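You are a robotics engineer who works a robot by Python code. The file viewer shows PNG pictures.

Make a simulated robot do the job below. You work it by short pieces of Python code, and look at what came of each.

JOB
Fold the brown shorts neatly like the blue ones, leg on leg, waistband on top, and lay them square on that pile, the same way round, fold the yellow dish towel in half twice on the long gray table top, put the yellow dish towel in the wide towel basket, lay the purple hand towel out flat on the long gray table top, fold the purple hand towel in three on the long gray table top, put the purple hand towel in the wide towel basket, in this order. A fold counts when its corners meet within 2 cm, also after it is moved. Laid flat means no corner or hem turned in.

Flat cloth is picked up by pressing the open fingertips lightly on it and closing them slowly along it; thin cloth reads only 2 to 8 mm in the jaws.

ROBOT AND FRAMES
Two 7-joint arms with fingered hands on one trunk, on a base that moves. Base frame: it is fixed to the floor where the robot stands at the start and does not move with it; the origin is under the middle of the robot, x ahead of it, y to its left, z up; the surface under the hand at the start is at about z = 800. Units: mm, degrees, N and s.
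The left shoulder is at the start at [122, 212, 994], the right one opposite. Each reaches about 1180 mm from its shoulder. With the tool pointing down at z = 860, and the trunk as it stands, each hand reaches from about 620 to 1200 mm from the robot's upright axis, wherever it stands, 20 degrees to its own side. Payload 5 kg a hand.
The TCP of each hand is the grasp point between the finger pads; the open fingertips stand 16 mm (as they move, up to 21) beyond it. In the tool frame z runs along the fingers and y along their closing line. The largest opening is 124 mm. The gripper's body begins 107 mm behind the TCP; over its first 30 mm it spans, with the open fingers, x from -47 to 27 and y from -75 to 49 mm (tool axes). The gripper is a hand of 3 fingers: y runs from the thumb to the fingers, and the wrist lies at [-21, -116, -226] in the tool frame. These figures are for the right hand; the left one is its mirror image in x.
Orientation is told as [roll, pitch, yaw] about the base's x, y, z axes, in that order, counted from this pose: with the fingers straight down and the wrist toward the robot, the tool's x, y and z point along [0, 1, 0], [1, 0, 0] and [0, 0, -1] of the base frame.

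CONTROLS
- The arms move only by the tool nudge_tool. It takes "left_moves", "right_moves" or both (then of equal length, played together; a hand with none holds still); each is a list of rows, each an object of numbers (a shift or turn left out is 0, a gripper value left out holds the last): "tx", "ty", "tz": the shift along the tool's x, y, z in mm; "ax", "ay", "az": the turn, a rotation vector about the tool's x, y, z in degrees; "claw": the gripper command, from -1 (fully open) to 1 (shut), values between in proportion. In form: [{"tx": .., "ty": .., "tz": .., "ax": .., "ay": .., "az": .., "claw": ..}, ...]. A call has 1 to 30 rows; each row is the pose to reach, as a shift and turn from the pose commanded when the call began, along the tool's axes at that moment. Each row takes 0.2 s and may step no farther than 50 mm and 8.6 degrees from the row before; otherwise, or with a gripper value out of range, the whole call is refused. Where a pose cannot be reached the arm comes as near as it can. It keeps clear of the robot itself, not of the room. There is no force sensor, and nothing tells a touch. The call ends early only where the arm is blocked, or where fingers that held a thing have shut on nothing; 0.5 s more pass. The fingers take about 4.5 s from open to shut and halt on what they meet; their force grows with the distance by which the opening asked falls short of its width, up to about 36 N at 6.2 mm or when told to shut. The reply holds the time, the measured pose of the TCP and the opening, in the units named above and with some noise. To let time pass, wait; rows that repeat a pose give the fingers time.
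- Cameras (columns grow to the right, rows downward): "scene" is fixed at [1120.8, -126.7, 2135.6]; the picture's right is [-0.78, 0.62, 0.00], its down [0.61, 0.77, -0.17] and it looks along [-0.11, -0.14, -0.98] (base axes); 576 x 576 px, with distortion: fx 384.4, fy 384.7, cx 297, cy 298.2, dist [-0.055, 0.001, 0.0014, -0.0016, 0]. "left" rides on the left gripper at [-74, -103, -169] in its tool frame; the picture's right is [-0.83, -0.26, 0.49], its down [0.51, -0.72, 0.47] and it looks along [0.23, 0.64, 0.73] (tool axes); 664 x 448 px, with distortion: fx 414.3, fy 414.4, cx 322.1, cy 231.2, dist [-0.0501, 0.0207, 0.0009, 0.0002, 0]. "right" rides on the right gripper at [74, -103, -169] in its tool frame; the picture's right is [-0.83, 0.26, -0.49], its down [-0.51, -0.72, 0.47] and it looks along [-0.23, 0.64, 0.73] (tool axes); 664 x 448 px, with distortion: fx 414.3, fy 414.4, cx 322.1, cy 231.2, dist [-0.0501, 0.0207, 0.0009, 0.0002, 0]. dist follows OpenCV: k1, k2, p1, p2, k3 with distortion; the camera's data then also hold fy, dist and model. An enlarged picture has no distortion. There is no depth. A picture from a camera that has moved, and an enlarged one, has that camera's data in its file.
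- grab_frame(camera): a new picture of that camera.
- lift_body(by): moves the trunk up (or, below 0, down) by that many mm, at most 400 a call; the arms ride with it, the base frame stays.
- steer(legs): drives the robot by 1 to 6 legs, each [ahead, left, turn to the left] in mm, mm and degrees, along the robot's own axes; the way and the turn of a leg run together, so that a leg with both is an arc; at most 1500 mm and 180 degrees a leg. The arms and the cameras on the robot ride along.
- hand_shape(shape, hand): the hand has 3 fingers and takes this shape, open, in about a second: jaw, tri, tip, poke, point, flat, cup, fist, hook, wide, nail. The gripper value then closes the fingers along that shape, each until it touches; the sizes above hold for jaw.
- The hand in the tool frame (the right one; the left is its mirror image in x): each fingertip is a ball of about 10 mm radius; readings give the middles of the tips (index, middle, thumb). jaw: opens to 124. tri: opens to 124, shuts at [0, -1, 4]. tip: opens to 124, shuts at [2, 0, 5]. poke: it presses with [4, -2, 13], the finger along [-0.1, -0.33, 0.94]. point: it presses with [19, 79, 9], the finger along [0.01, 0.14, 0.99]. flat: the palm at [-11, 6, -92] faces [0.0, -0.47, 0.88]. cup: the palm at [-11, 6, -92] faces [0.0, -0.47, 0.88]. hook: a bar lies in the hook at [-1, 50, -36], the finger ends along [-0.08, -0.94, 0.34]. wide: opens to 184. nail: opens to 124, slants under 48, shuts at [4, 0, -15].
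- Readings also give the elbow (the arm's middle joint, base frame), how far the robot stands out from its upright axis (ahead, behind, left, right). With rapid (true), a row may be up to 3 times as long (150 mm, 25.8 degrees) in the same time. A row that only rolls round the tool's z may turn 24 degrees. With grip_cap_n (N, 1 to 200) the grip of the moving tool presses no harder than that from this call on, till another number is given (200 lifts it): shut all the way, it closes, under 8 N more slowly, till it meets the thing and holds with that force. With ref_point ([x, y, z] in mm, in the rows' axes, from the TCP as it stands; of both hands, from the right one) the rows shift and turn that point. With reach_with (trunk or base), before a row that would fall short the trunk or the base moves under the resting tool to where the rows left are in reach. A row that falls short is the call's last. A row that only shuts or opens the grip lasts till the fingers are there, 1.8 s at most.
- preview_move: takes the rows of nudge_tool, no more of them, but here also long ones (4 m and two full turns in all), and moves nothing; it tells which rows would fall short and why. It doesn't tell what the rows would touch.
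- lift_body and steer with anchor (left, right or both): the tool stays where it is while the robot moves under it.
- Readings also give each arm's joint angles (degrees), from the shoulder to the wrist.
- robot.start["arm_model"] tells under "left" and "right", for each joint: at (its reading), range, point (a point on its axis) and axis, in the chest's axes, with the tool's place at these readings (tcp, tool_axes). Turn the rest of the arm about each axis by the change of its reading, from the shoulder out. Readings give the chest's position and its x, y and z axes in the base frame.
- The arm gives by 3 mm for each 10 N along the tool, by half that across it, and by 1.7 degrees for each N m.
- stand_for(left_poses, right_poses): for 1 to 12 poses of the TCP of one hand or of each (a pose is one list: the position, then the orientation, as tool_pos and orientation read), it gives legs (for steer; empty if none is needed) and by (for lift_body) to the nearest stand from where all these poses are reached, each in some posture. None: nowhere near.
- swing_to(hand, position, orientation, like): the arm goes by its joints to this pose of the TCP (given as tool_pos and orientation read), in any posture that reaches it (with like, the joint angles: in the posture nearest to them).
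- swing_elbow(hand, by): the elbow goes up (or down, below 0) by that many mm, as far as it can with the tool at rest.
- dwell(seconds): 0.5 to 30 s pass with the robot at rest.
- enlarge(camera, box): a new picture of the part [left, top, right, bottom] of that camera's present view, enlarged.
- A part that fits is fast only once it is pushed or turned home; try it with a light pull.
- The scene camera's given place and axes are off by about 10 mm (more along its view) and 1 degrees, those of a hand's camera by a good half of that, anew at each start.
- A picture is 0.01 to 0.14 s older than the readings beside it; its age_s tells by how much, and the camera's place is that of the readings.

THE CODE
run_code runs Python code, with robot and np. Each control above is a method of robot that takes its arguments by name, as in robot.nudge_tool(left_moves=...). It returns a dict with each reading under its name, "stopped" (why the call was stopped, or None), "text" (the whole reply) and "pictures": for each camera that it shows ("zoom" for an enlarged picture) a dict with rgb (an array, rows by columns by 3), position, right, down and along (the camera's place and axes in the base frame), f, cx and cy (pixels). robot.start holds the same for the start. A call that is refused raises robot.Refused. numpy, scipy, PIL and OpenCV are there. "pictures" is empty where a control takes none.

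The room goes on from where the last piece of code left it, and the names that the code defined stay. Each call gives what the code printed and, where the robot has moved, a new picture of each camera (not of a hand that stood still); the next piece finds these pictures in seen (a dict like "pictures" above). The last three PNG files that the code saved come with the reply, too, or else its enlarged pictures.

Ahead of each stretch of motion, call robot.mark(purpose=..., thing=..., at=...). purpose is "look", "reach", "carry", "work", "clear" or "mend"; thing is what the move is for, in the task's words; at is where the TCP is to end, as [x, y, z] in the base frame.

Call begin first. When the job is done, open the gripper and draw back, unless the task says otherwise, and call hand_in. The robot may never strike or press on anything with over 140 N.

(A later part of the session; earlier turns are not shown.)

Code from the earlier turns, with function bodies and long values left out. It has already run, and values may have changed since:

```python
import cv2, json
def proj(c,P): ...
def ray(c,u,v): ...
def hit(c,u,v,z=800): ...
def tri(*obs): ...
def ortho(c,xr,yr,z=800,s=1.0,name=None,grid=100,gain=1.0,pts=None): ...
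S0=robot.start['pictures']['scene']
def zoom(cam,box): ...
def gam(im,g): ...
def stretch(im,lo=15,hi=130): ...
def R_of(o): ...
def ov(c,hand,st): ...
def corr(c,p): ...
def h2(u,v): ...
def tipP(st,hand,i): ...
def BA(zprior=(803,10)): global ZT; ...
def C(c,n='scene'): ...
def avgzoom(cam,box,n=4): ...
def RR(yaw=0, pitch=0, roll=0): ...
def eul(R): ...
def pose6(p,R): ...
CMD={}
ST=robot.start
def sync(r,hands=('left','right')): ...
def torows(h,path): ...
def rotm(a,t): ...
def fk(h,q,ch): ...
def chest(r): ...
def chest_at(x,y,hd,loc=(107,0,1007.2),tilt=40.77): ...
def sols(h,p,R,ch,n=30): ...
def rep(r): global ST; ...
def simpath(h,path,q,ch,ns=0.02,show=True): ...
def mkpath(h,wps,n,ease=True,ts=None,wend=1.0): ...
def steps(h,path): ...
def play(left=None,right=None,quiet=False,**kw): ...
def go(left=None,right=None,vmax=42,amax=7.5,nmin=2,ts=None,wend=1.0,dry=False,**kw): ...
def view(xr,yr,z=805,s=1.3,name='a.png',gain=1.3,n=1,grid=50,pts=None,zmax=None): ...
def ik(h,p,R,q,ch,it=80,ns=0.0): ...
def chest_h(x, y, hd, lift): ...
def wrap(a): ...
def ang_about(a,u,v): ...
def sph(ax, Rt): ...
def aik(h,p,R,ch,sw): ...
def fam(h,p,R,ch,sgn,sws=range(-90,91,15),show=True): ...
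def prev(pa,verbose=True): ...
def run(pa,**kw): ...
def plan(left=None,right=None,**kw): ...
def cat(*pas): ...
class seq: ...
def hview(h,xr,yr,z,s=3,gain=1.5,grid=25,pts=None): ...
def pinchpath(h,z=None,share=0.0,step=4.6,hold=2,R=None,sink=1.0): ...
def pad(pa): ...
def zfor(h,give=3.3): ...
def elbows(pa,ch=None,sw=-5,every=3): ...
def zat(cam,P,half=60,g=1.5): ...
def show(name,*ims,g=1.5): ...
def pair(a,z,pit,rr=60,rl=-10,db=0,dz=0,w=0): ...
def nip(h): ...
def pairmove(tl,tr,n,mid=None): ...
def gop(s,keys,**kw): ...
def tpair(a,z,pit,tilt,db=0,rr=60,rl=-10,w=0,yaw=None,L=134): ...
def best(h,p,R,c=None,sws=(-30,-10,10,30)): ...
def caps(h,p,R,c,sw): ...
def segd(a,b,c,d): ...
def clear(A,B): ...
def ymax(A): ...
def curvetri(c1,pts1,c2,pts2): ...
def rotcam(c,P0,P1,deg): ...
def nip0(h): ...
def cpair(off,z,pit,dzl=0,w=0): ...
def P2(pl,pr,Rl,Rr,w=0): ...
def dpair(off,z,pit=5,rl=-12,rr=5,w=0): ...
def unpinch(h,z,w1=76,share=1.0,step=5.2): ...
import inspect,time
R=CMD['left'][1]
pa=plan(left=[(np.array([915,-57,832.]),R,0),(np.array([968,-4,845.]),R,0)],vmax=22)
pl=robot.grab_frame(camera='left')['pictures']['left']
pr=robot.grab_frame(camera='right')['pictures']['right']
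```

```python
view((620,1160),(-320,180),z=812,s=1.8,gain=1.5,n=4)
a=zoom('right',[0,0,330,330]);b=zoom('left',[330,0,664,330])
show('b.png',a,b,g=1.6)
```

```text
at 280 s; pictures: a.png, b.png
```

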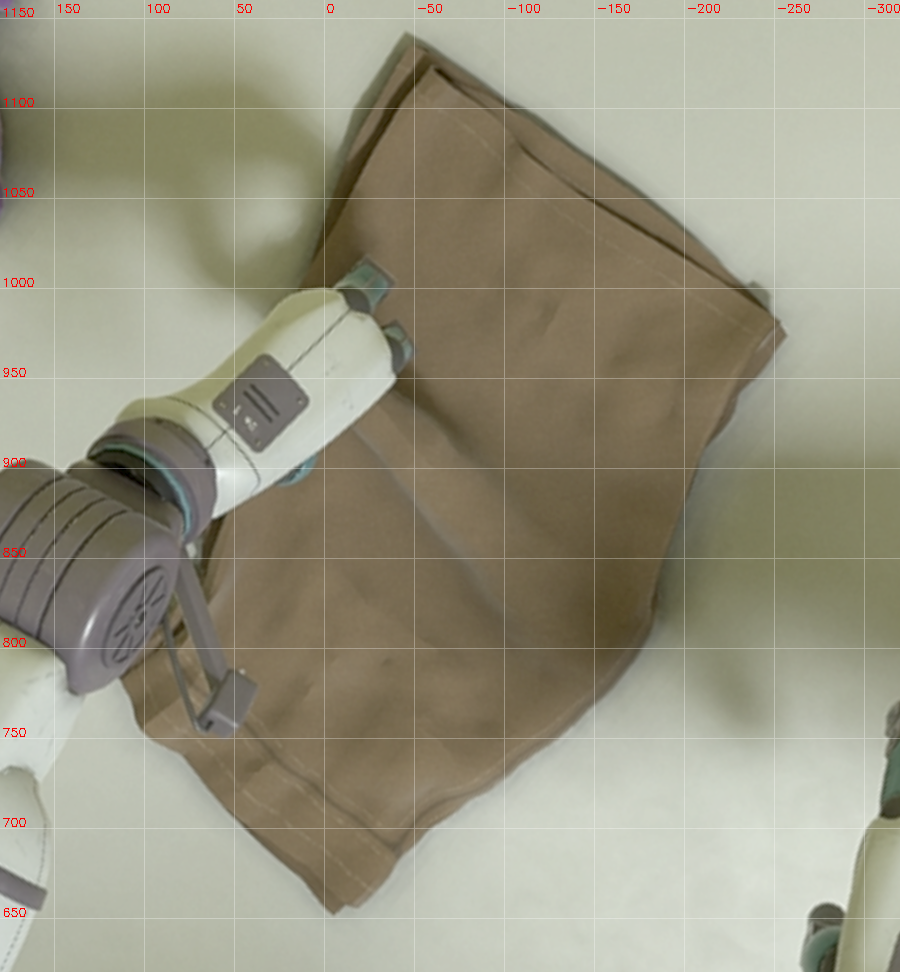

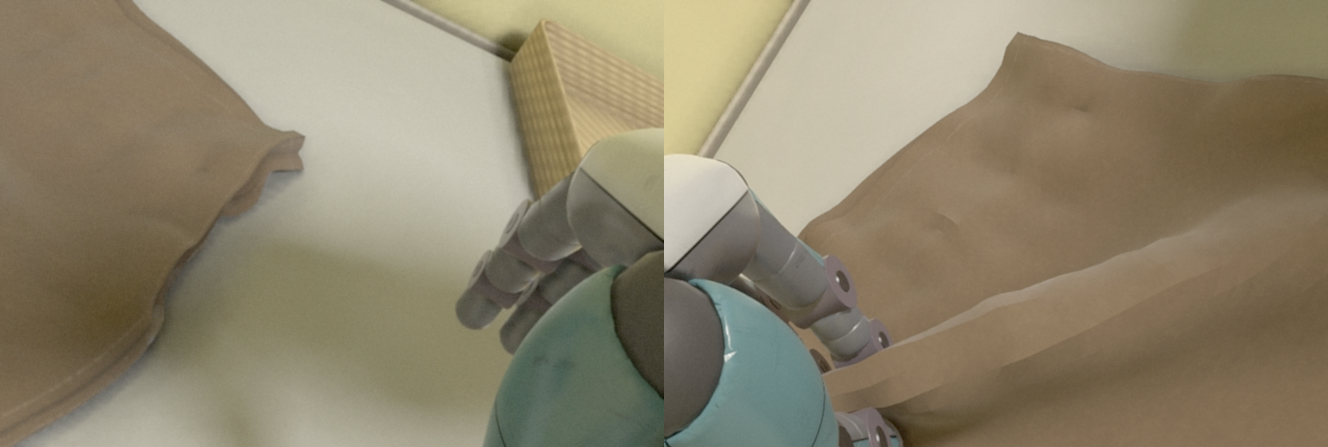

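```python
im0=ortho(C(S0),(520,1280),(-520,600),z=806,s=0.9,gain=1.3,name='c.png')
a=hview('right',(640,1100),(-320,-20),808,s=2,gain=1.7,grid=50)
b=hview('left',(640,1100),(-320,-20),808,s=2,gain=1.7,grid=50)
show('b.png',a,b)
```

```text
at 280 s; pictures: c.png, b.png
```

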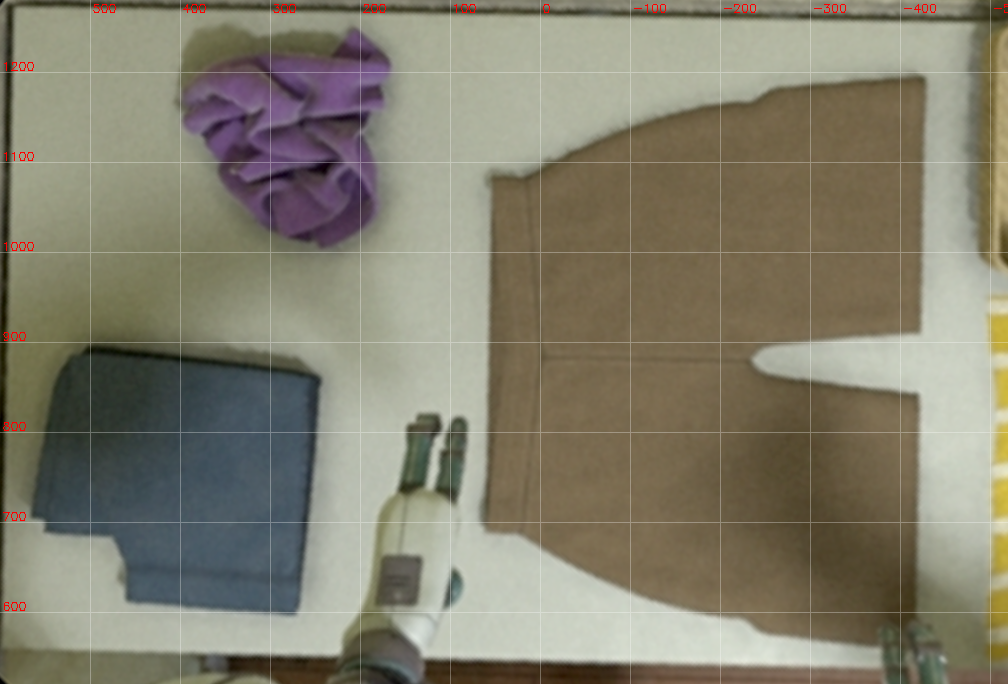

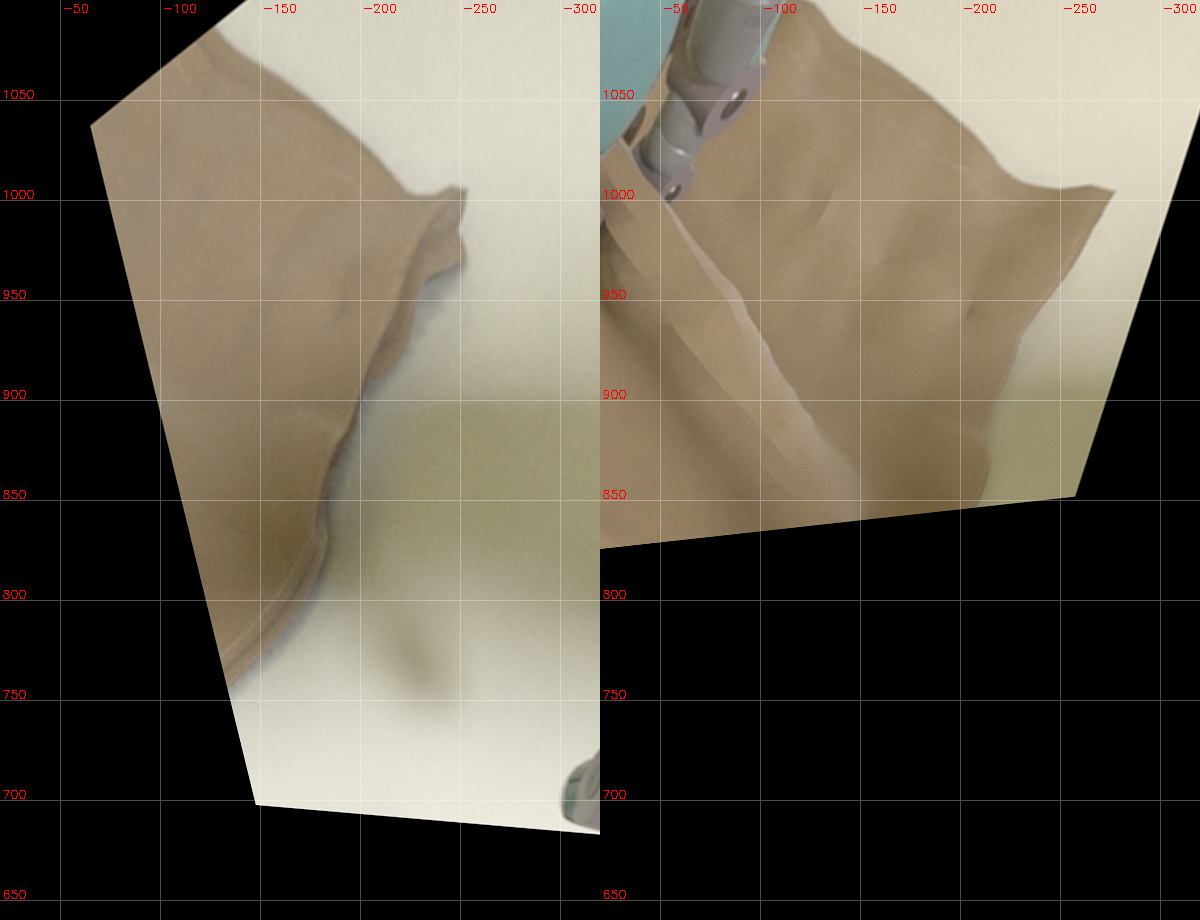

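```python
ch=chest(ST)
G=np.array([851,-140,819.])
for yw in (-41,-35,-30):
  print(yw,best('right',G,RR(yw,1.5),ch,sws=(-50,-30,-10,10,30,50)))
for rl in (0,-10,-20):
  for yw in (-41,-35):
    A=caps('left',CMD['left'][0],RR(-45,1.2,rl),ch,-5);B=caps('right',G,RR(yw,1.5),ch,-5)
    print(rl,yw,clear(A,B) if A is not None and B is not None else None)
```

```text
-41 ([(-50, 2), (-30, 5), (-10, 11), (10, 21), (30, 22), (50, 6)], (array([  81.,   13.,  -71.,   88.,   18., -110.,  104.]), array([ 580., -486., 1005.])))
-35 ([(-50, 6), (-30, 8), (-10, 14), (10, 24), (30, 21), (50, 6)], (array([  80.,   15.,  -71.,   90.,   18., -107.,   99.]), array([ 577., -498., 1002.])))
-30 ([(-50, 8), (-30, 11), (-10, 17), (10, 26), (30, 21), (50, 6)], (array([  80.,   16.,  -71.,   92.,   17., -104.,   95.]), array([ 574., -508., 1000.])))
0 -41 7.448904094989409
0 -35 17.19342465831457
-10 -41 38.62251271495575
-10 -35 49.08070887033281
-20 -41 69.3513976065786
-20 -35 80.32969017739615
at 280 s; pictures: none, as the robot has not moved
```

```python
robot.mark(purpose='reach',thing='brown shorts',at=[851,-140,819])
Rl=RR(-45,1.2,-16);Rr=RR(-40,1.5)
nl=nip('left')
pa=plan(left=[(nl+np.array([0,0,-4])-3*Rl[:,2],Rl,0)],right=[(np.array([820,-185,900.]),RR(-35,1.5),88),(np.array([851,-140,858.]),Rr,88)],vmax=36)
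r=run(pa)
view((620,1160),(-320,180),z=812,s=1.5,gain=1.5,n=2)
pl=robot.grab_frame(camera='left')['pictures']['left'];pr=robot.grab_frame(camera='right')['pictures']['right']
show('b.png',pl,pr,g=1.3)
```

```text
{"left joints allow a turn about the tool's z of": [30.0, -160.0], "right joints allow a turn about the tool's z of": [60.0, -100.0]}
t 281.8 stopped None
left [968.2, -4.5, 841.6] [-15.9, -1.2, -44.9] w 3.4 err [-0.4 -1.1  0.7] q [103.5, 33.5, -97.0, 57.2, 126.9, -48.7, -39.3] el [531.0, 247.1, 1175.9] tips [[-11.9, 13.1, 4.9], [14.4, 12.6, 3.4], [-1.1, -8.3, 1.6]]
right [850.7, -139.1, 857.4] [0.0, -1.3, -40.0] w 88.8 err [-0.3  0.9 -0.6] q [104.1, 15.9, -98.0, 90.7, 46.6, -99.9, 121.6] el [645.1, -500.0, 1168.9] tips [[8.9, 52.4, 4.8], [-15.9, 52.8, 5.2], [0.3, -53.6, 4.1]]
base [96.2, -237.3, 5.0] chest [142.0, -233.1, 1272.1] [0.9027, 0.0761, -0.4235] [-456.0, 107.0]
at 282 s; pictures: scene, right, left, a.png, b.png
```

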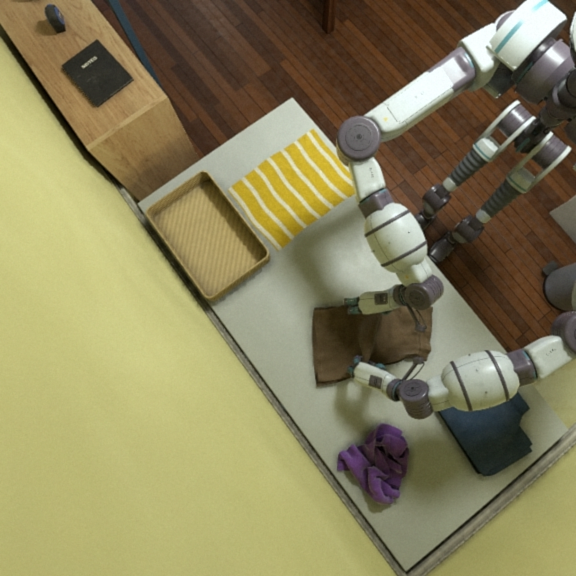

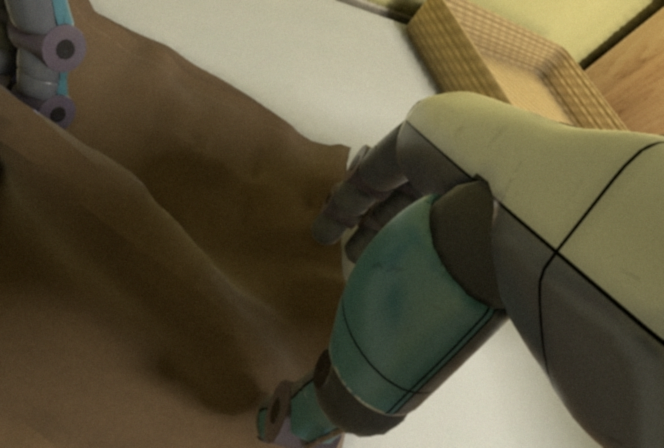

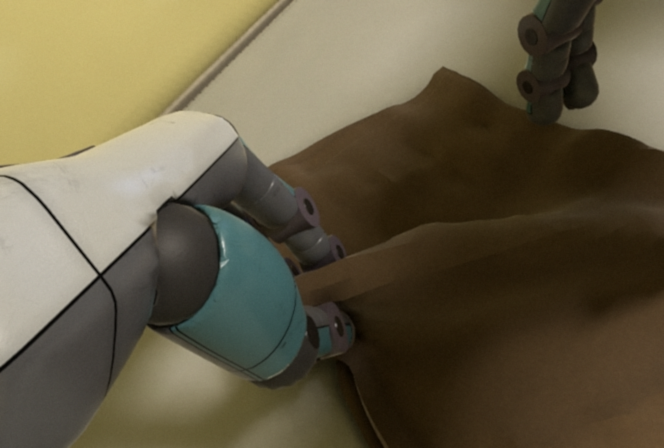

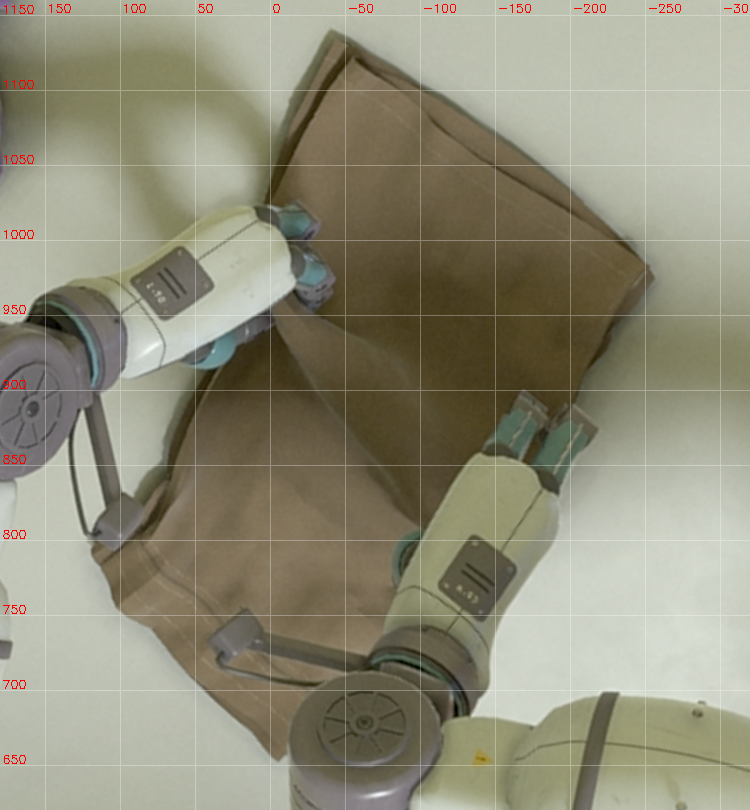

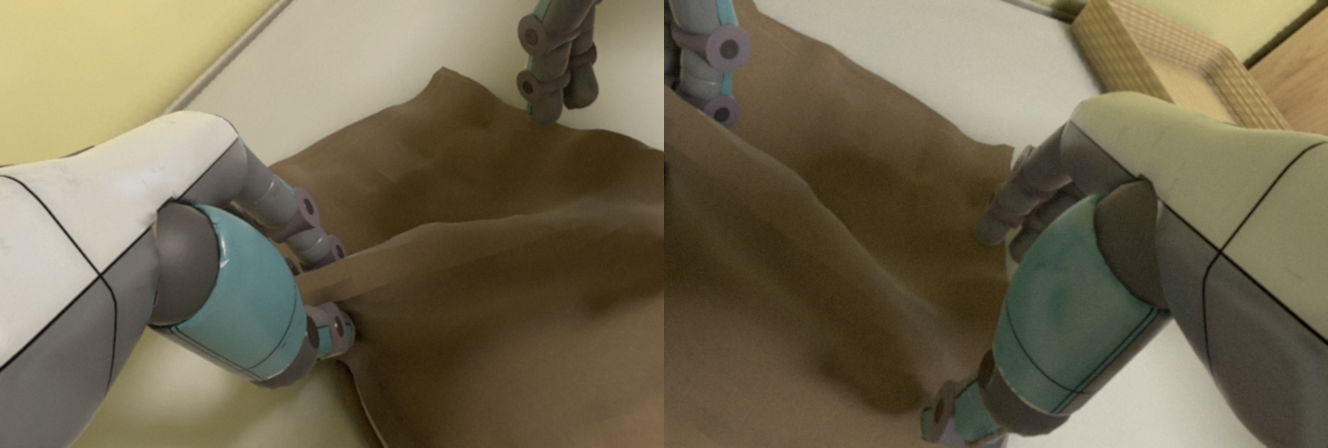

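```python
pts=[tipP(ST,'right',i) for i in range(3)];print(np.round(pts))
P=[[p[0],p[1],812] for p in pts]
a=hview('right',(740,1020),(-280,-40),812,s=2.5,gain=2.2,grid=25,pts=P)
b=hview('left',(740,1020),(-280,-40),818,s=2.5,gain=2.2,grid=25,pts=P)
show('b.png',a,b)
```

```text
[[ 897. -166.  854.]
 [ 881. -185.  853.]
 [ 810. -104.  852.]]
at 282 s; pictures: b.png
```

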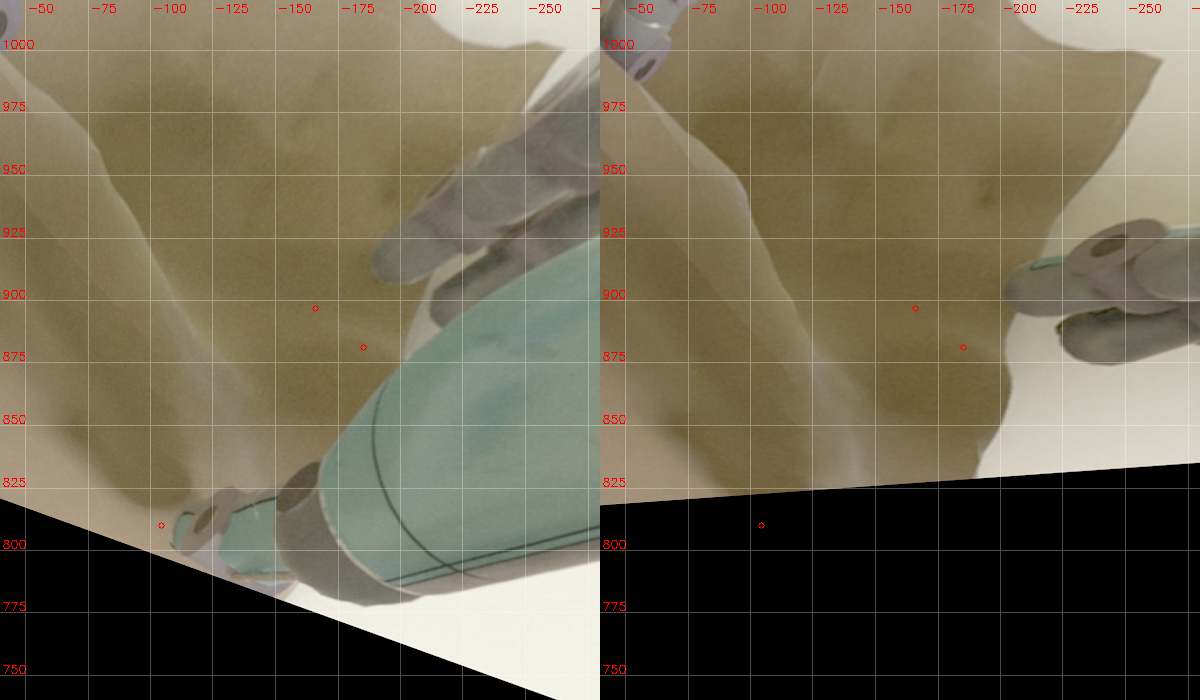

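```python
Rr=RR(-40,1.5)
pa=plan(right=[(np.array([851,-141,815.5]),Rr,88)],vmax=14)
r=run(pa)
pl=robot.grab_frame(camera='left')['pictures']['left'];pr=robot.grab_frame(camera='right')['pictures']['right']
show('b.png',pl,pr,g=1.5)
```

```text
{"right joints allow a turn about the tool's z of": [70.0, -100.0]}
t 283.0 stopped None
left [967.7, -4.2, 841.8] [-15.8, -1.2, -44.8] w 3.4 err [-0.9 -0.8  0.9] q [103.5, 33.5, -97.1, 57.2, 126.9, -48.6, -39.3] el [529.9, 247.1, 1176.0] tips [[-11.9, 13.1, 4.9], [14.4, 12.6, 3.4], [-1.1, -8.3, 1.6]]
right [851.2, -139.7, 818.3] [0.2, -1.3, -39.9] w 88.7 err [0.2 1.3 2.8] q [101.8, 15.3, -99.7, 88.5, 44.6, -97.2, 122.4] el [640.9, -496.0, 1149.9] tips [[8.9, 52.4, 4.8], [-15.9, 52.8, 5.2], [-0.2, -54.3, 4.6]]
base [96.2, -237.3, 5.0] chest [141.2, -233.0, 1272.1] [0.903, 0.0762, -0.4229] [-456.0, 107.0]
at 283 s; pictures: scene, right, b.png
```

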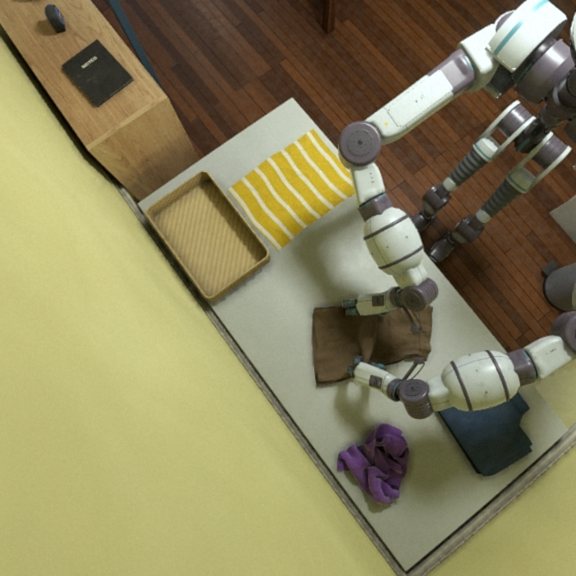

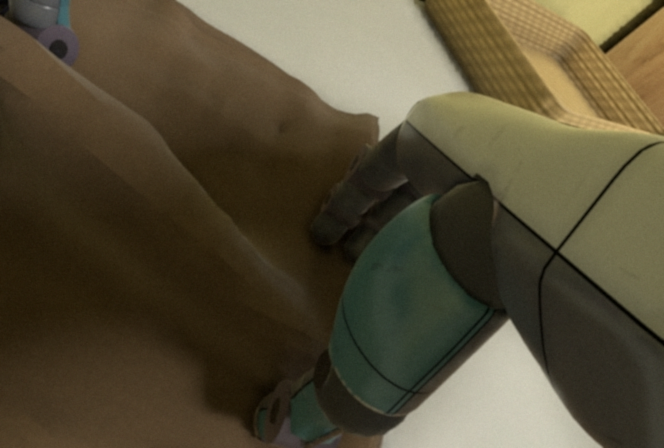

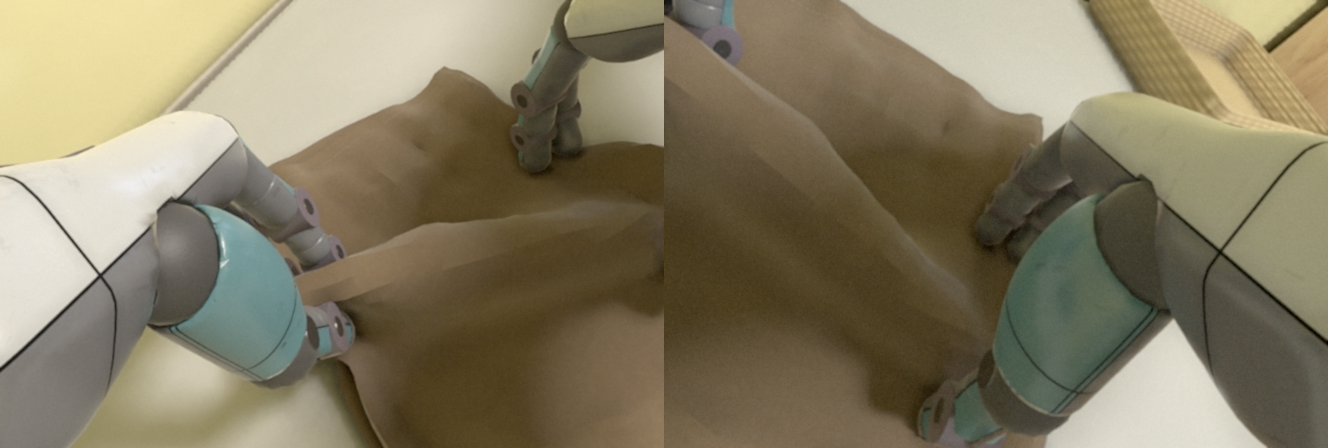

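```python
robot.mark(purpose='work',thing='brown shorts',at=[851,-141,815])
r=run({'right':pinchpath('right',814.3,share=0,step=5.2)})
view((620,1160),(-320,180),z=812,s=1.5,gain=1.5,n=2)
pl=robot.grab_frame(camera='left')['pictures']['left'];pr=robot.grab_frame(camera='right')['pictures']['right']
show('b.png',pl,pr,g=1.5)
```

```text
{"right joints allow a turn about the tool's z of": [70.0, -100.0]}
t 292.2 stopped None
left [967.8, -4.2, 841.5] [-15.9, -1.2, -44.8] w 3.4 err [-0.8 -0.8  0.6] q [103.5, 33.5, -97.1, 57.3, 126.9, -48.6, -39.2] el [529.9, 248.0, 1175.9] tips [[-11.9, 13.1, 4.9], [14.4, 12.6, 3.4], [-1.1, -8.3, 1.6]]
right [851.7, -140.2, 816.5] [0.1, -1.6, -39.9] w 12.2 err [0.7 0.8 3.2] q [101.7, 15.2, -99.9, 88.4, 44.3, -97.2, 122.5] el [640.8, -494.9, 1149.1] tips [[7.1, 14.6, 3.8], [-14.4, 14.9, 3.1], [0.6, -9.2, 1.2]]
base [96.2, -237.3, 5.0] chest [141.6, -232.8, 1272.0] [0.9028, 0.0762, -0.4233] [-456.0, 107.0]
at 292 s; pictures: scene, right, a.png, b.png
```

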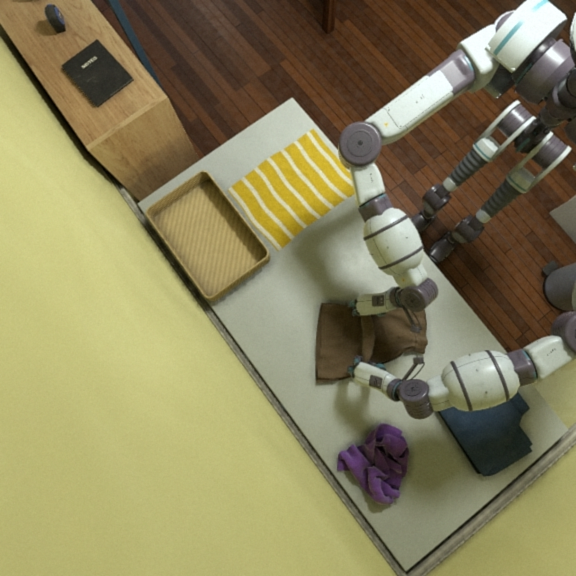

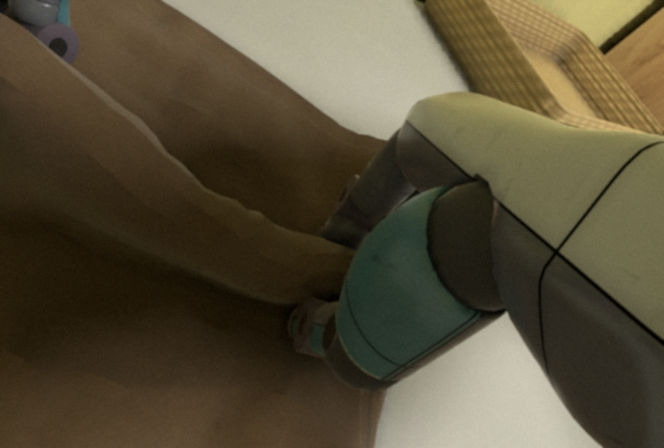

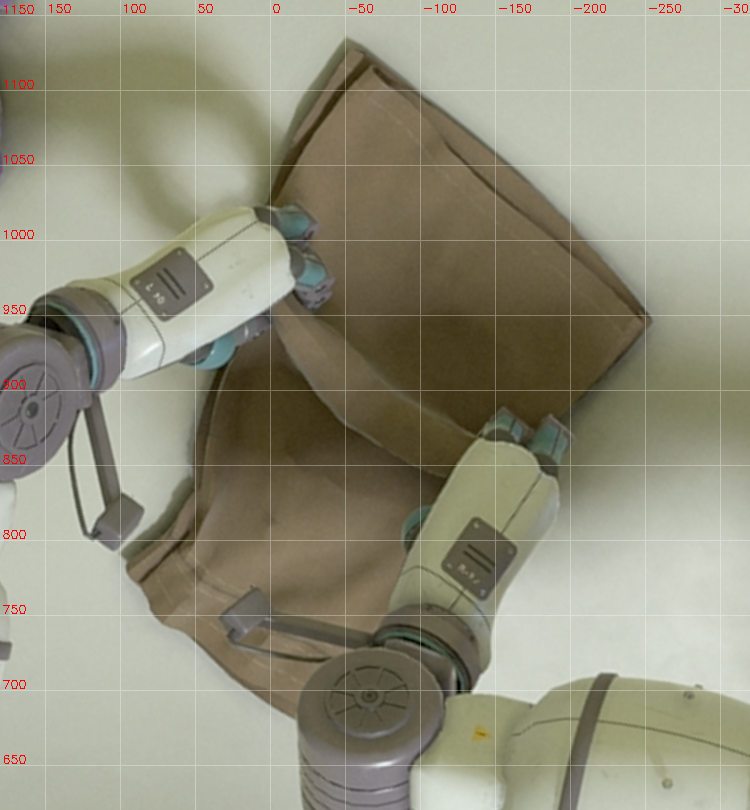

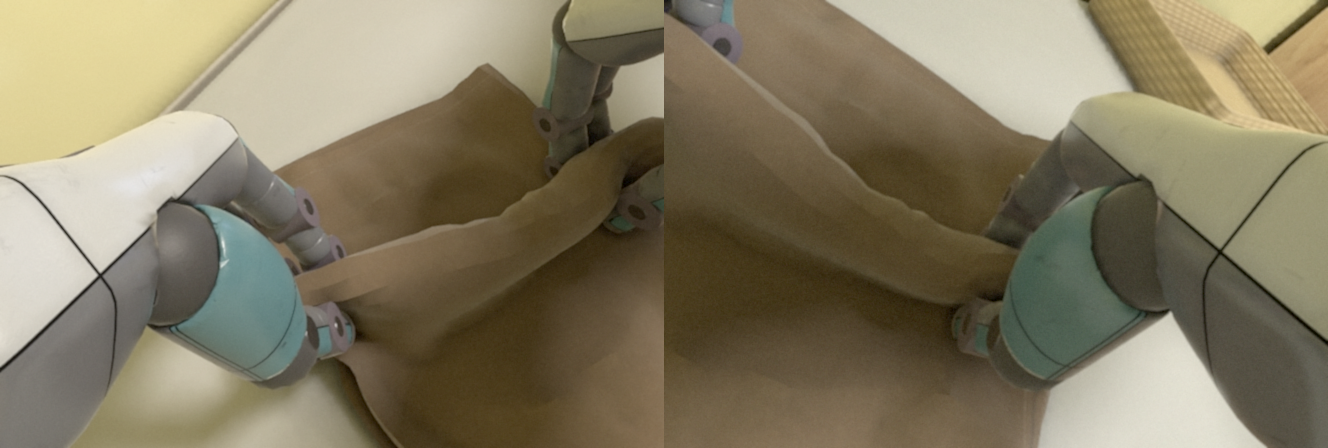

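```python
ch=chest(ST)
def pairpose(c,az,d,yl=0,yr=0,pl=1.5,pr=1.5,rl=0,rr=0):
    u=np.array([np.cos(np.radians(az)),np.sin(np.radians(az)),0]);c=np.array(c,float)
    return P2(c+u*d/2,c-u*d/2,RR(az-90+yl,pl,rl),RR(az-90+yr,pr,rr))
print(nip('left'),nip('right'),np.linalg.norm(nip('left')-nip('right')))
for nm,k in dict(up1=pairpose([905,-65,900],51,190,-4,0,rl=-12),up2=pairpose([890,-40,1000],57,200,-2,2,rl=-8,pl=5,pr=5),up3=pairpose([850,20,1100],70,205,0,0,rl=-5,pl=10,pr=10),
   d0=pairpose([600,410,1090],85.5,212,3,0,pl=15,pr=15),d1=pairpose([720,400,960],85.5,212,3,0,pl=8,pr=8),d2=pairpose([825,392,855],85.5,212,3,0)).items():
    out=[]
    for sw in (-20,0,20):
        A=caps('left',k[0][0],k[0][1],ch,sw);B=caps('right',k[1][0],k[1][1],ch,sw)
        out.append(None if A is None or B is None else (sw,int(A['mg']),int(B['mg']),int(clear(A,B)),int(ymax(A)),int(A['el'][1])))
    print(nm,out)
```

```text
[968.04  -4.04 838.  ] [ 851.06 -141.05  810.3 ] 182.27245241838165
up1 [(-20, 53, 2, 47, 344, 264), (0, 51, 12, 47, 360, 280), (20, 28, 24, 47, 350, 270)]
up2 [(-20, 54, -1, 45, 402, 322), (0, 57, 8, 45, 419, 339), (20, 29, 21, 45, 405, 325)]
up3 [(-20, 45, -3, 32, 470, 390), (0, 45, 6, 32, 486, 406), (20, 24, 19, 32, 465, 386)]
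d0 [(-20, 41, -9, 16, 621, 433), (0, 41, -8, 16, 621, 440), (20, 35, -9, 16, 621, 427)]
d1 [(-20, 55, -4, 17, 610, 435), (0, 55, -4, 17, 610, 456), (20, 48, -6, 17, 610, 456)]
d2 [(-20, 62, -9, 18, 602, 404), (0, 64, -9, 18, 602, 426), (20, 35, -11, 18, 602, 428)]
at 292 s; pictures: none, as the robot has not moved
```

```python
import itertools
def evalk(keys,c,sws=(-20,0,20)):
    res=[]
    for k in keys:
        As=[caps('left',k[0][0],k[0][1],c,sw) for sw in sws];Bs=[caps('right',k[1][0],k[1][1],c,sw) for sw in sws]
        As=[a for a in As if a];Bs=[b for b in Bs if b]
        if not As or not Bs: return None
        A=As[min(1,len(As)-1)];B=max(Bs,key=lambda b:b['mg'])
        W=A['seg'][1][1];E=A['el']
        res.append((int(A['mg']),int(B['mg']),int(clear(A,B)),int(max(W[1]+55,E[1]+70,(0.55*W[1]+0.45*E[1])+78)),int(E[1])))
    return res
keys=[pairpose([600,410,1090],85.5,212,6,4,pl=15,pr=15),pairpose([720,400,960],85.5,212,6,4,pl=8,pr=8),pairpose([825,392,855],85.5,212,6,4)]
t=time.time()
for x,y,hd in [(96,-237,15),(96,-237,25),(96,-237,35),(96,-150,15),(96,-150,25),(96,-80,5),(96,-80,15),(96,0,0),(96,0,10),(40,-80,15),(40,0,10)]:
    print(x,y,hd,evalk(keys,chest_h(x,y,hd,270)))
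print(time.time()-t)
```

```text
96 -237 15 [(42, 2, 20, 587, 452), (58, 9, 21, 578, 460), (60, 8, 22, 570, 418)]
96 -237 25 [(46, 10, 20, 587, 458), (62, 19, 21, 578, 453), (51, 22, 22, 570, 395)]
96 -237 35 [(51, 7, 20, 587, 453), (58, 24, 21, 578, 437), (38, 33, 22, 570, 353)]
96 -150 15 [(30, 10, 20, 613, 538), (46, 17, 21, 617, 547), (65, 21, 22, 591, 509)]
96 -150 25 [(34, 7, 20, 615, 544), (52, 24, 21, 611, 541), (59, 30, 22, 582, 490)]
96 -80 5 [(19, 9, 20, 663, 593), (34, 17, 21, 683, 613), (54, 17, 22, 655, 585)]
96 -80 15 [(22, 8, 20, 679, 609), (38, 25, 21, 686, 616), (60, 30, 22, 647, 577)]
96 0 0 [(9, 12, 20, 737, 667), (25, 18, 21, 758, 688), (45, 21, 22, 730, 660)]
96 0 10 [(12, 9, 20, 758, 688), (28, 26, 21, 764, 694), (50, 32, 22, 726, 656)]
40 -80 15 [(28, 13, 20, 689, 619), (46, 26, 21, 678, 608), (62, 29, 22, 622, 552)]
40 0 10 [(17, 13, 20, 767, 697), (36, 29, 21, 756, 686), (59, 32, 22, 703, 633)]
0.20643854141235352
at 292 s; pictures: none, as the robot has not moved
```

```python
robot.mark(purpose='carry',thing='brown shorts',at=[880,-45,1110])
k1=pairpose([908,-70,880],50,188,-3,0,rl=-12)
k2=pairpose([898,-60,1000],54,197,-1,2,rl=-7,pl=5,pr=5)
k3=pairpose([880,-45,1110],60,203,2,3,rl=-4,pl=10,pr=10)
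print(evalk([k1,k2,k3],ch))
pa=gop(seq(),[k1,k2,k3],vmax=26).done()
d=[np.linalg.norm(a[0]+3*a[1][:,2]-b[0]-3*b[1][:,2]) for a,b in zip(pa['left'],pa['right'])];print(np.round(d))
r=run(pa)
view((560,1160),(-320,280),z=812,s=1.3,gain=1.5,n=2)
pl=robot.grab_frame(camera='left')['pictures']['left'];pr=robot.grab_frame(camera='right')['pictures']['right']
show('b.png',pl,pr,g=1.5)
```

```text
[(51, 25, 43, 341, 271), (57, 20, 37, 393, 323), (50, 17, 29, 434, 364)]
[183. 185. 188. 190. 192. 194. 195. 196. 198. 199. 200. 201. 202. 203. 203.]
{"left joints allow a turn about the tool's z of": [160.0, -180.0], "right joints allow a turn about the tool's z of": [70.0, -270.0]}
t 295.8 stopped None
left [927.8, 37.4, 1112.5] [-4.4, -10.0, -28.2] w 3.0 err [-2.6 -5.9 -0.4] q [134.5, 51.1, -111.5, 92.2, 101.4, -36.2, 6.5] el [424.9, 355.9, 1357.2] tips [[-11.9, 13.1, 4.9], [14.4, 12.6, 3.4], [-2.1, -7.8, 1.7]]
right [829.9, -129.2, 1112.0] [0.0, -10.0, -26.6] w 7.2 err [ 1.1  3.5 -1. ] q [130.7, 17.7, -101.0, 104.0, 60.5, -101.3, 114.5] el [637.8, -515.8, 1379.1] tips [[6.9, 14.4, 5.2], [-16.3, 12.6, 4.1], [1.6, -9.3, 2.2]]
base [96.2, -237.2, 5.0] chest [143.1, -233.1, 1269.8] [0.9009, 0.076, -0.4273] [-456.0, 107.0]
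at 297 s; pictures: scene, right, left, a.png, b.png
```

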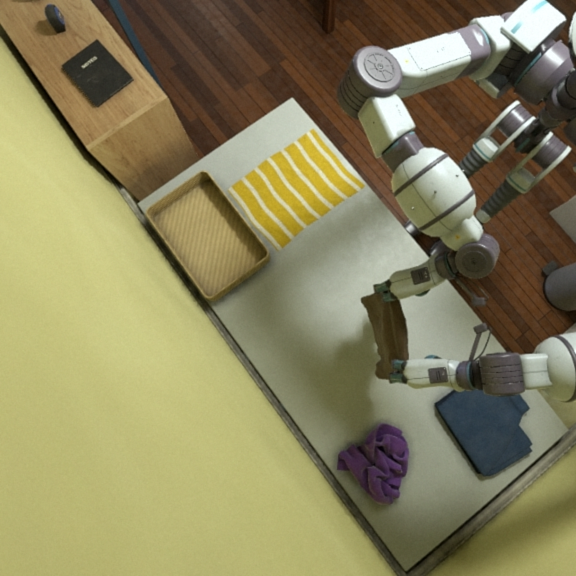

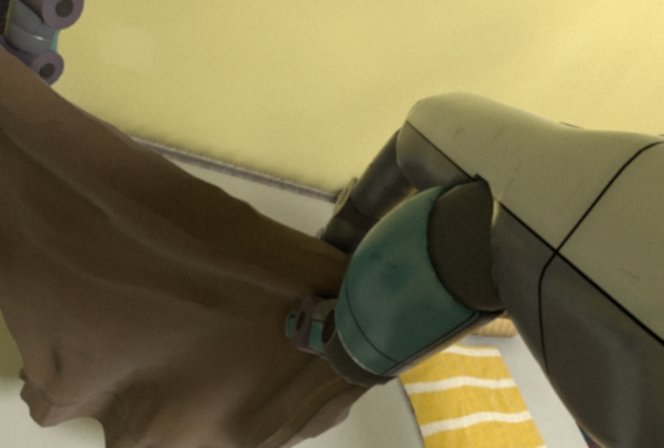

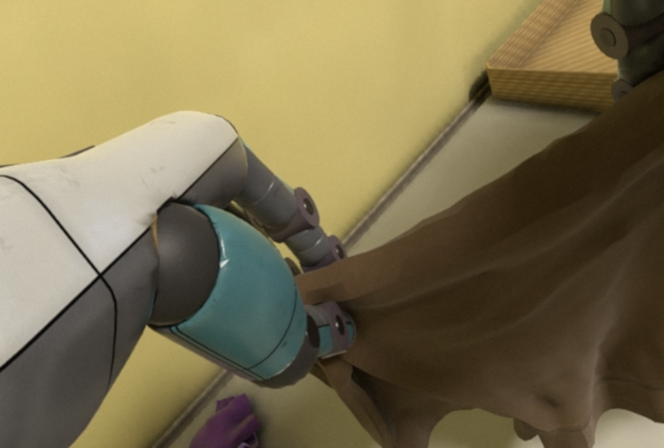

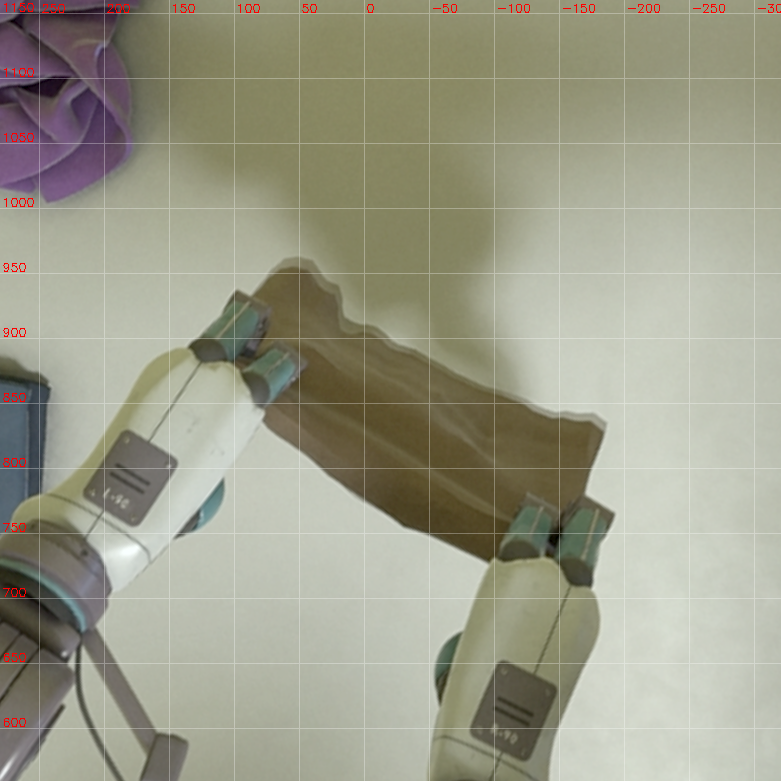

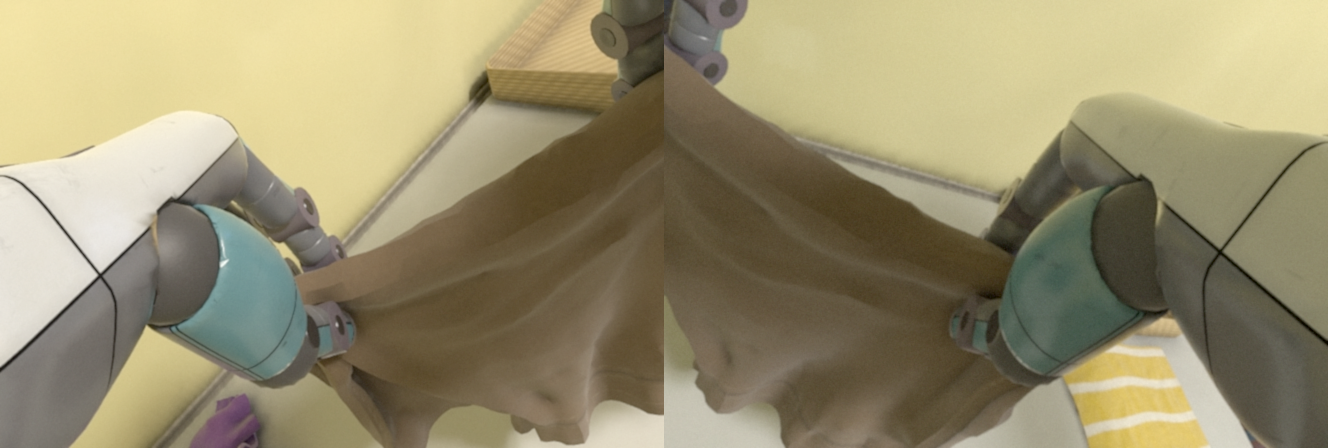

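```python
k3=pairpose([880,-45,1110],60,188,2,3,rl=-6,pl=10,pr=10,rr=2)
print(evalk([k3],ch))
r=run(gop(seq(),[k3],vmax=10).done())
a=zoom('scene',[330,270,450,390])
pl=robot.grab_frame(camera='left')['pictures']['left'];pr=robot.grab_frame(camera='right')['pictures']['right']
show('a.png',a,g=1.5)
show('b.png',pl,pr,g=1.5)
```

```text
[(50, 18, 27, 434, 364)]
{"left joints allow a turn about the tool's z of": [160.0, -180.0], "right joints allow a turn about the tool's z of": [70.0, -270.0]}
t 299.3 stopped None
left [926.3, 36.4, 1112.8] [-6.1, -9.8, -28.1] w 3.0 err [-0.4 -0.5 -0.1] q [133.7, 51.1, -111.2, 91.6, 103.8, -36.2, 5.0] el [425.0, 356.0, 1356.0] tips [[-11.9, 13.1, 4.9], [14.4, 12.6, 3.4], [-1.3, -7.9, 1.6]]
right [832.4, -125.6, 1112.0] [1.8, -9.7, -27.0] w 7.2 err [-0.1  0.7 -1. ] q [129.9, 18.0, -100.8, 104.1, 59.6, -100.2, 115.6] el [638.1, -518.0, 1377.2] tips [[6.5, 15.1, 5.4], [-16.3, 12.6, 4.1], [1.6, -9.3, 2.2]]
base [96.2, -237.3, 5.0] chest [142.1, -232.8, 1272.4] [0.9029, 0.0761, -0.4231] [-456.0, 107.0]
at 300 s; pictures: scene, right, a.png, b.png
```

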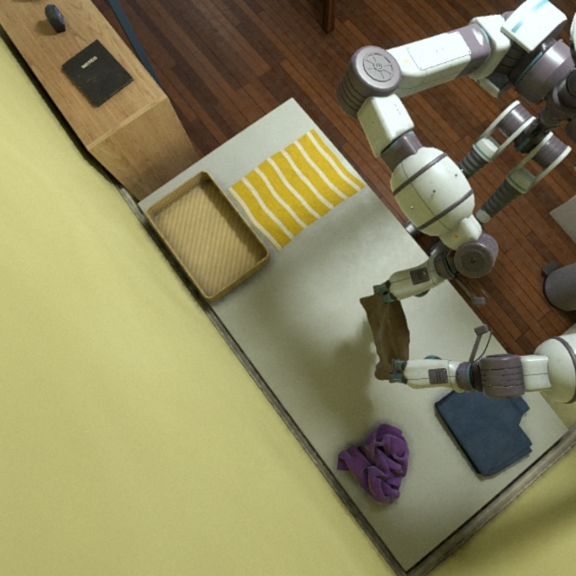

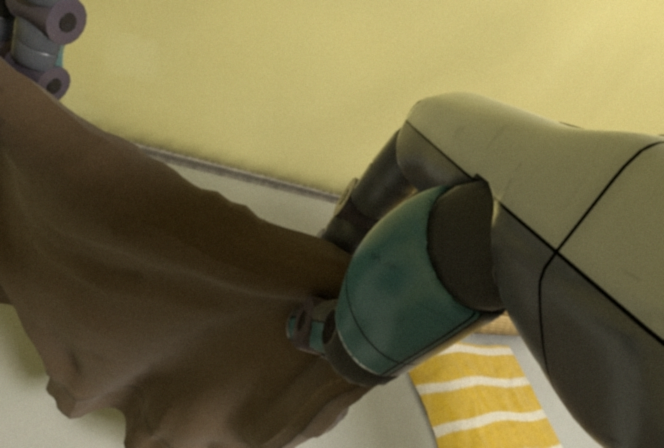

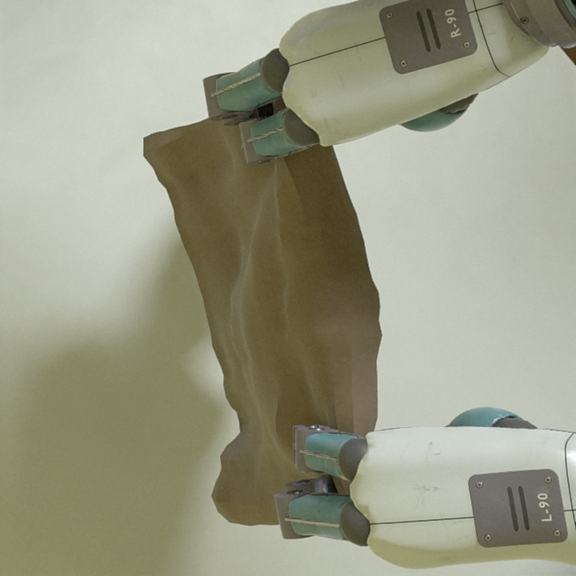

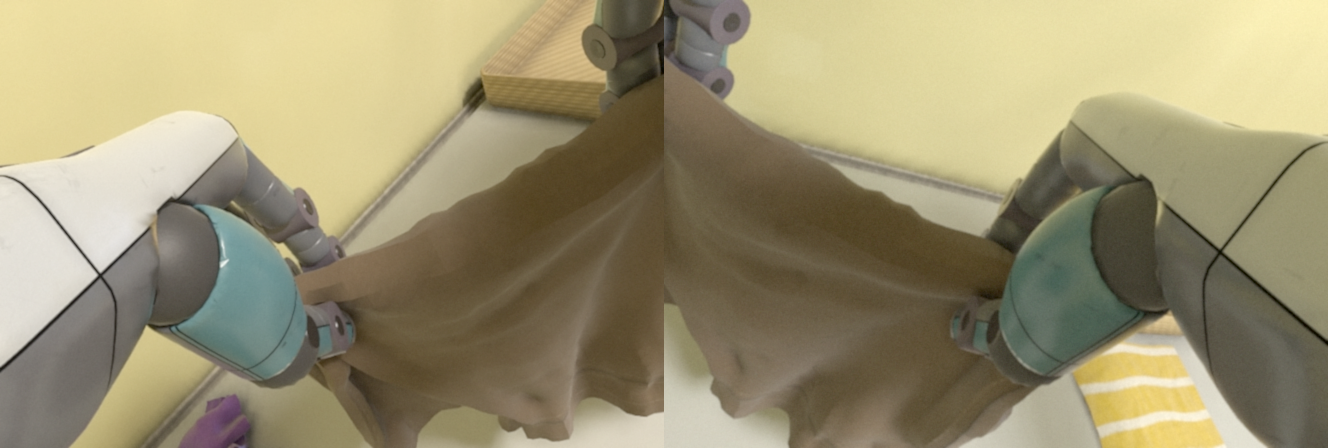

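```python
zl=C(zoom('left',[300,200,664,448]),'left');zr=C(zoom('right',[0,200,364,448]),'right')
zs=C(zoom('scene',[330,270,450,390]),'scene')
def mk(c,pts,g=2.0):
    im=gam(c['rgb'],g).copy()
    for i,P in enumerate(pts):
        u,v=proj(c,np.array(P,float))
        if abs(u)<2000 and abs(v)<2000:
            cv2.circle(im,(int(u),int(v)),3,(255,0,0),1);cv2.putText(im,str(i),(int(u)+4,int(v)),cv2.FONT_HERSHEY_SIMPLEX,0.4,(255,0,0),1)
    return im
nl,nr=nip('left'),nip('right');u=(nl-nr)/np.linalg.norm(nl-nr)
pts=[nr+u*a+np.array([0,0,-b]) for a,b in [(130,230),(50,230),(-40,230),(205,80),(205,155),(130,120)]]
show('b.png',mk(zl,pts),mk(zr,pts));show('a.png',mk(zs,pts))
```

```text
at 300 s; pictures: b.png, a.png
```

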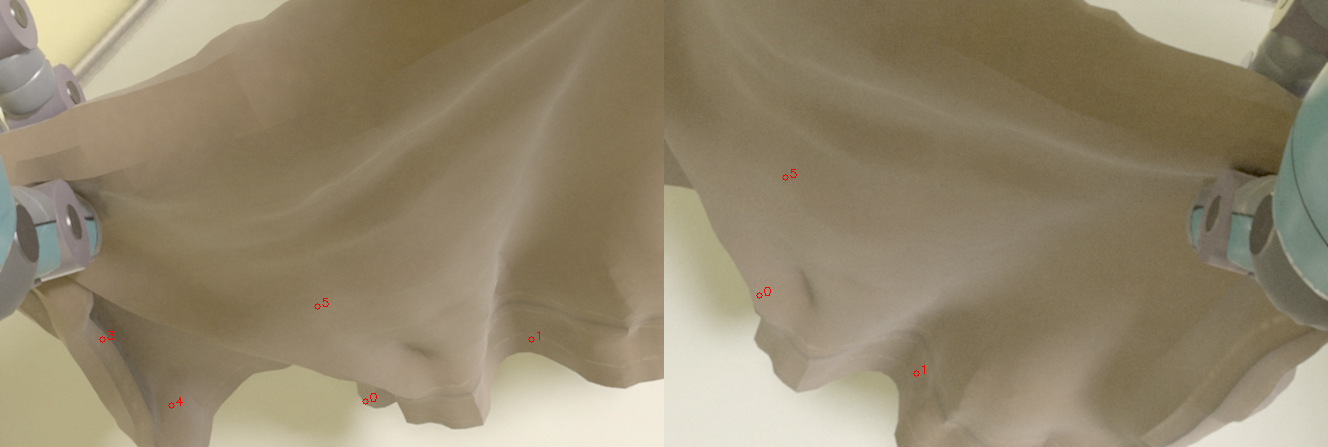

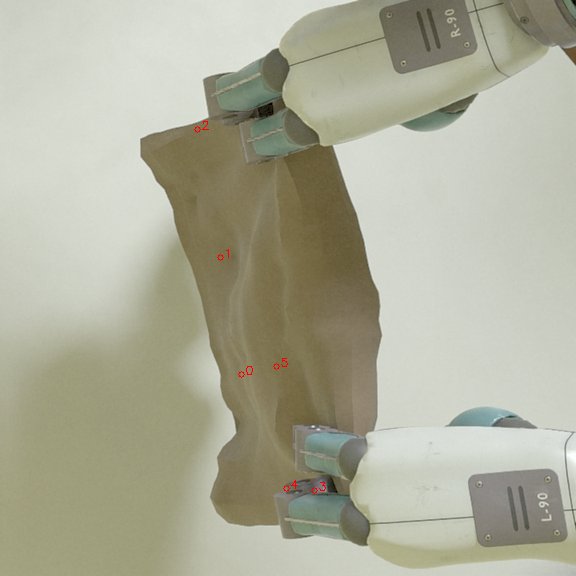

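```python
def loc(P):
    d=np.array(P)-nr;n=np.array([u[1],-u[0],0]);return np.round([d@u,d@n,d[2]])
for nm,a,b in [('dimple',(425,351),(810-664,290)),('wb lobe',(484,424),(800-664,391)),('wb lobe2',(408,420),(756-664,340)),('seam knot',(630,328),(945-664,422)),('valley',(525,353),(870-664,372))]:
    r_=tri((zl,*a),(zr,*b));print(nm,r_ if not isinstance(r_,tuple) else (loc(r_[0]),r_[1]), loc(r_) if not isinstance(r_,tuple) else '')
for nm,a,zz in [('hem in',(143,139),955),('hem out',(222,520),955),('hem out2',(212,490),955),('hem mid',(240,430),955)]:
    print(nm,loc(hit(zs,*a,zz)))
```

```text
dimple (array([ 101.,  -20., -147.]), [0.8, 0.8]) 
wb lobe (array([  89.,  -28., -224.]), [1.1, 1.1]) 
wb lobe2 (array([ 117.,  -18., -222.]), [1.7, 1.7]) 
seam knot (array([  31.,  -31., -168.]), [2.1, 2.1]) 
valley (array([  67.,  -25., -173.]), [2.2, 2.2]) 
hem in [ -28.   51. -155.]
hem out [ 219.   44. -155.]
hem out2 [ 200.   47. -155.]
hem mid [ 165.   22. -155.]
at 300 s; pictures: none, as the robot has not moved
```

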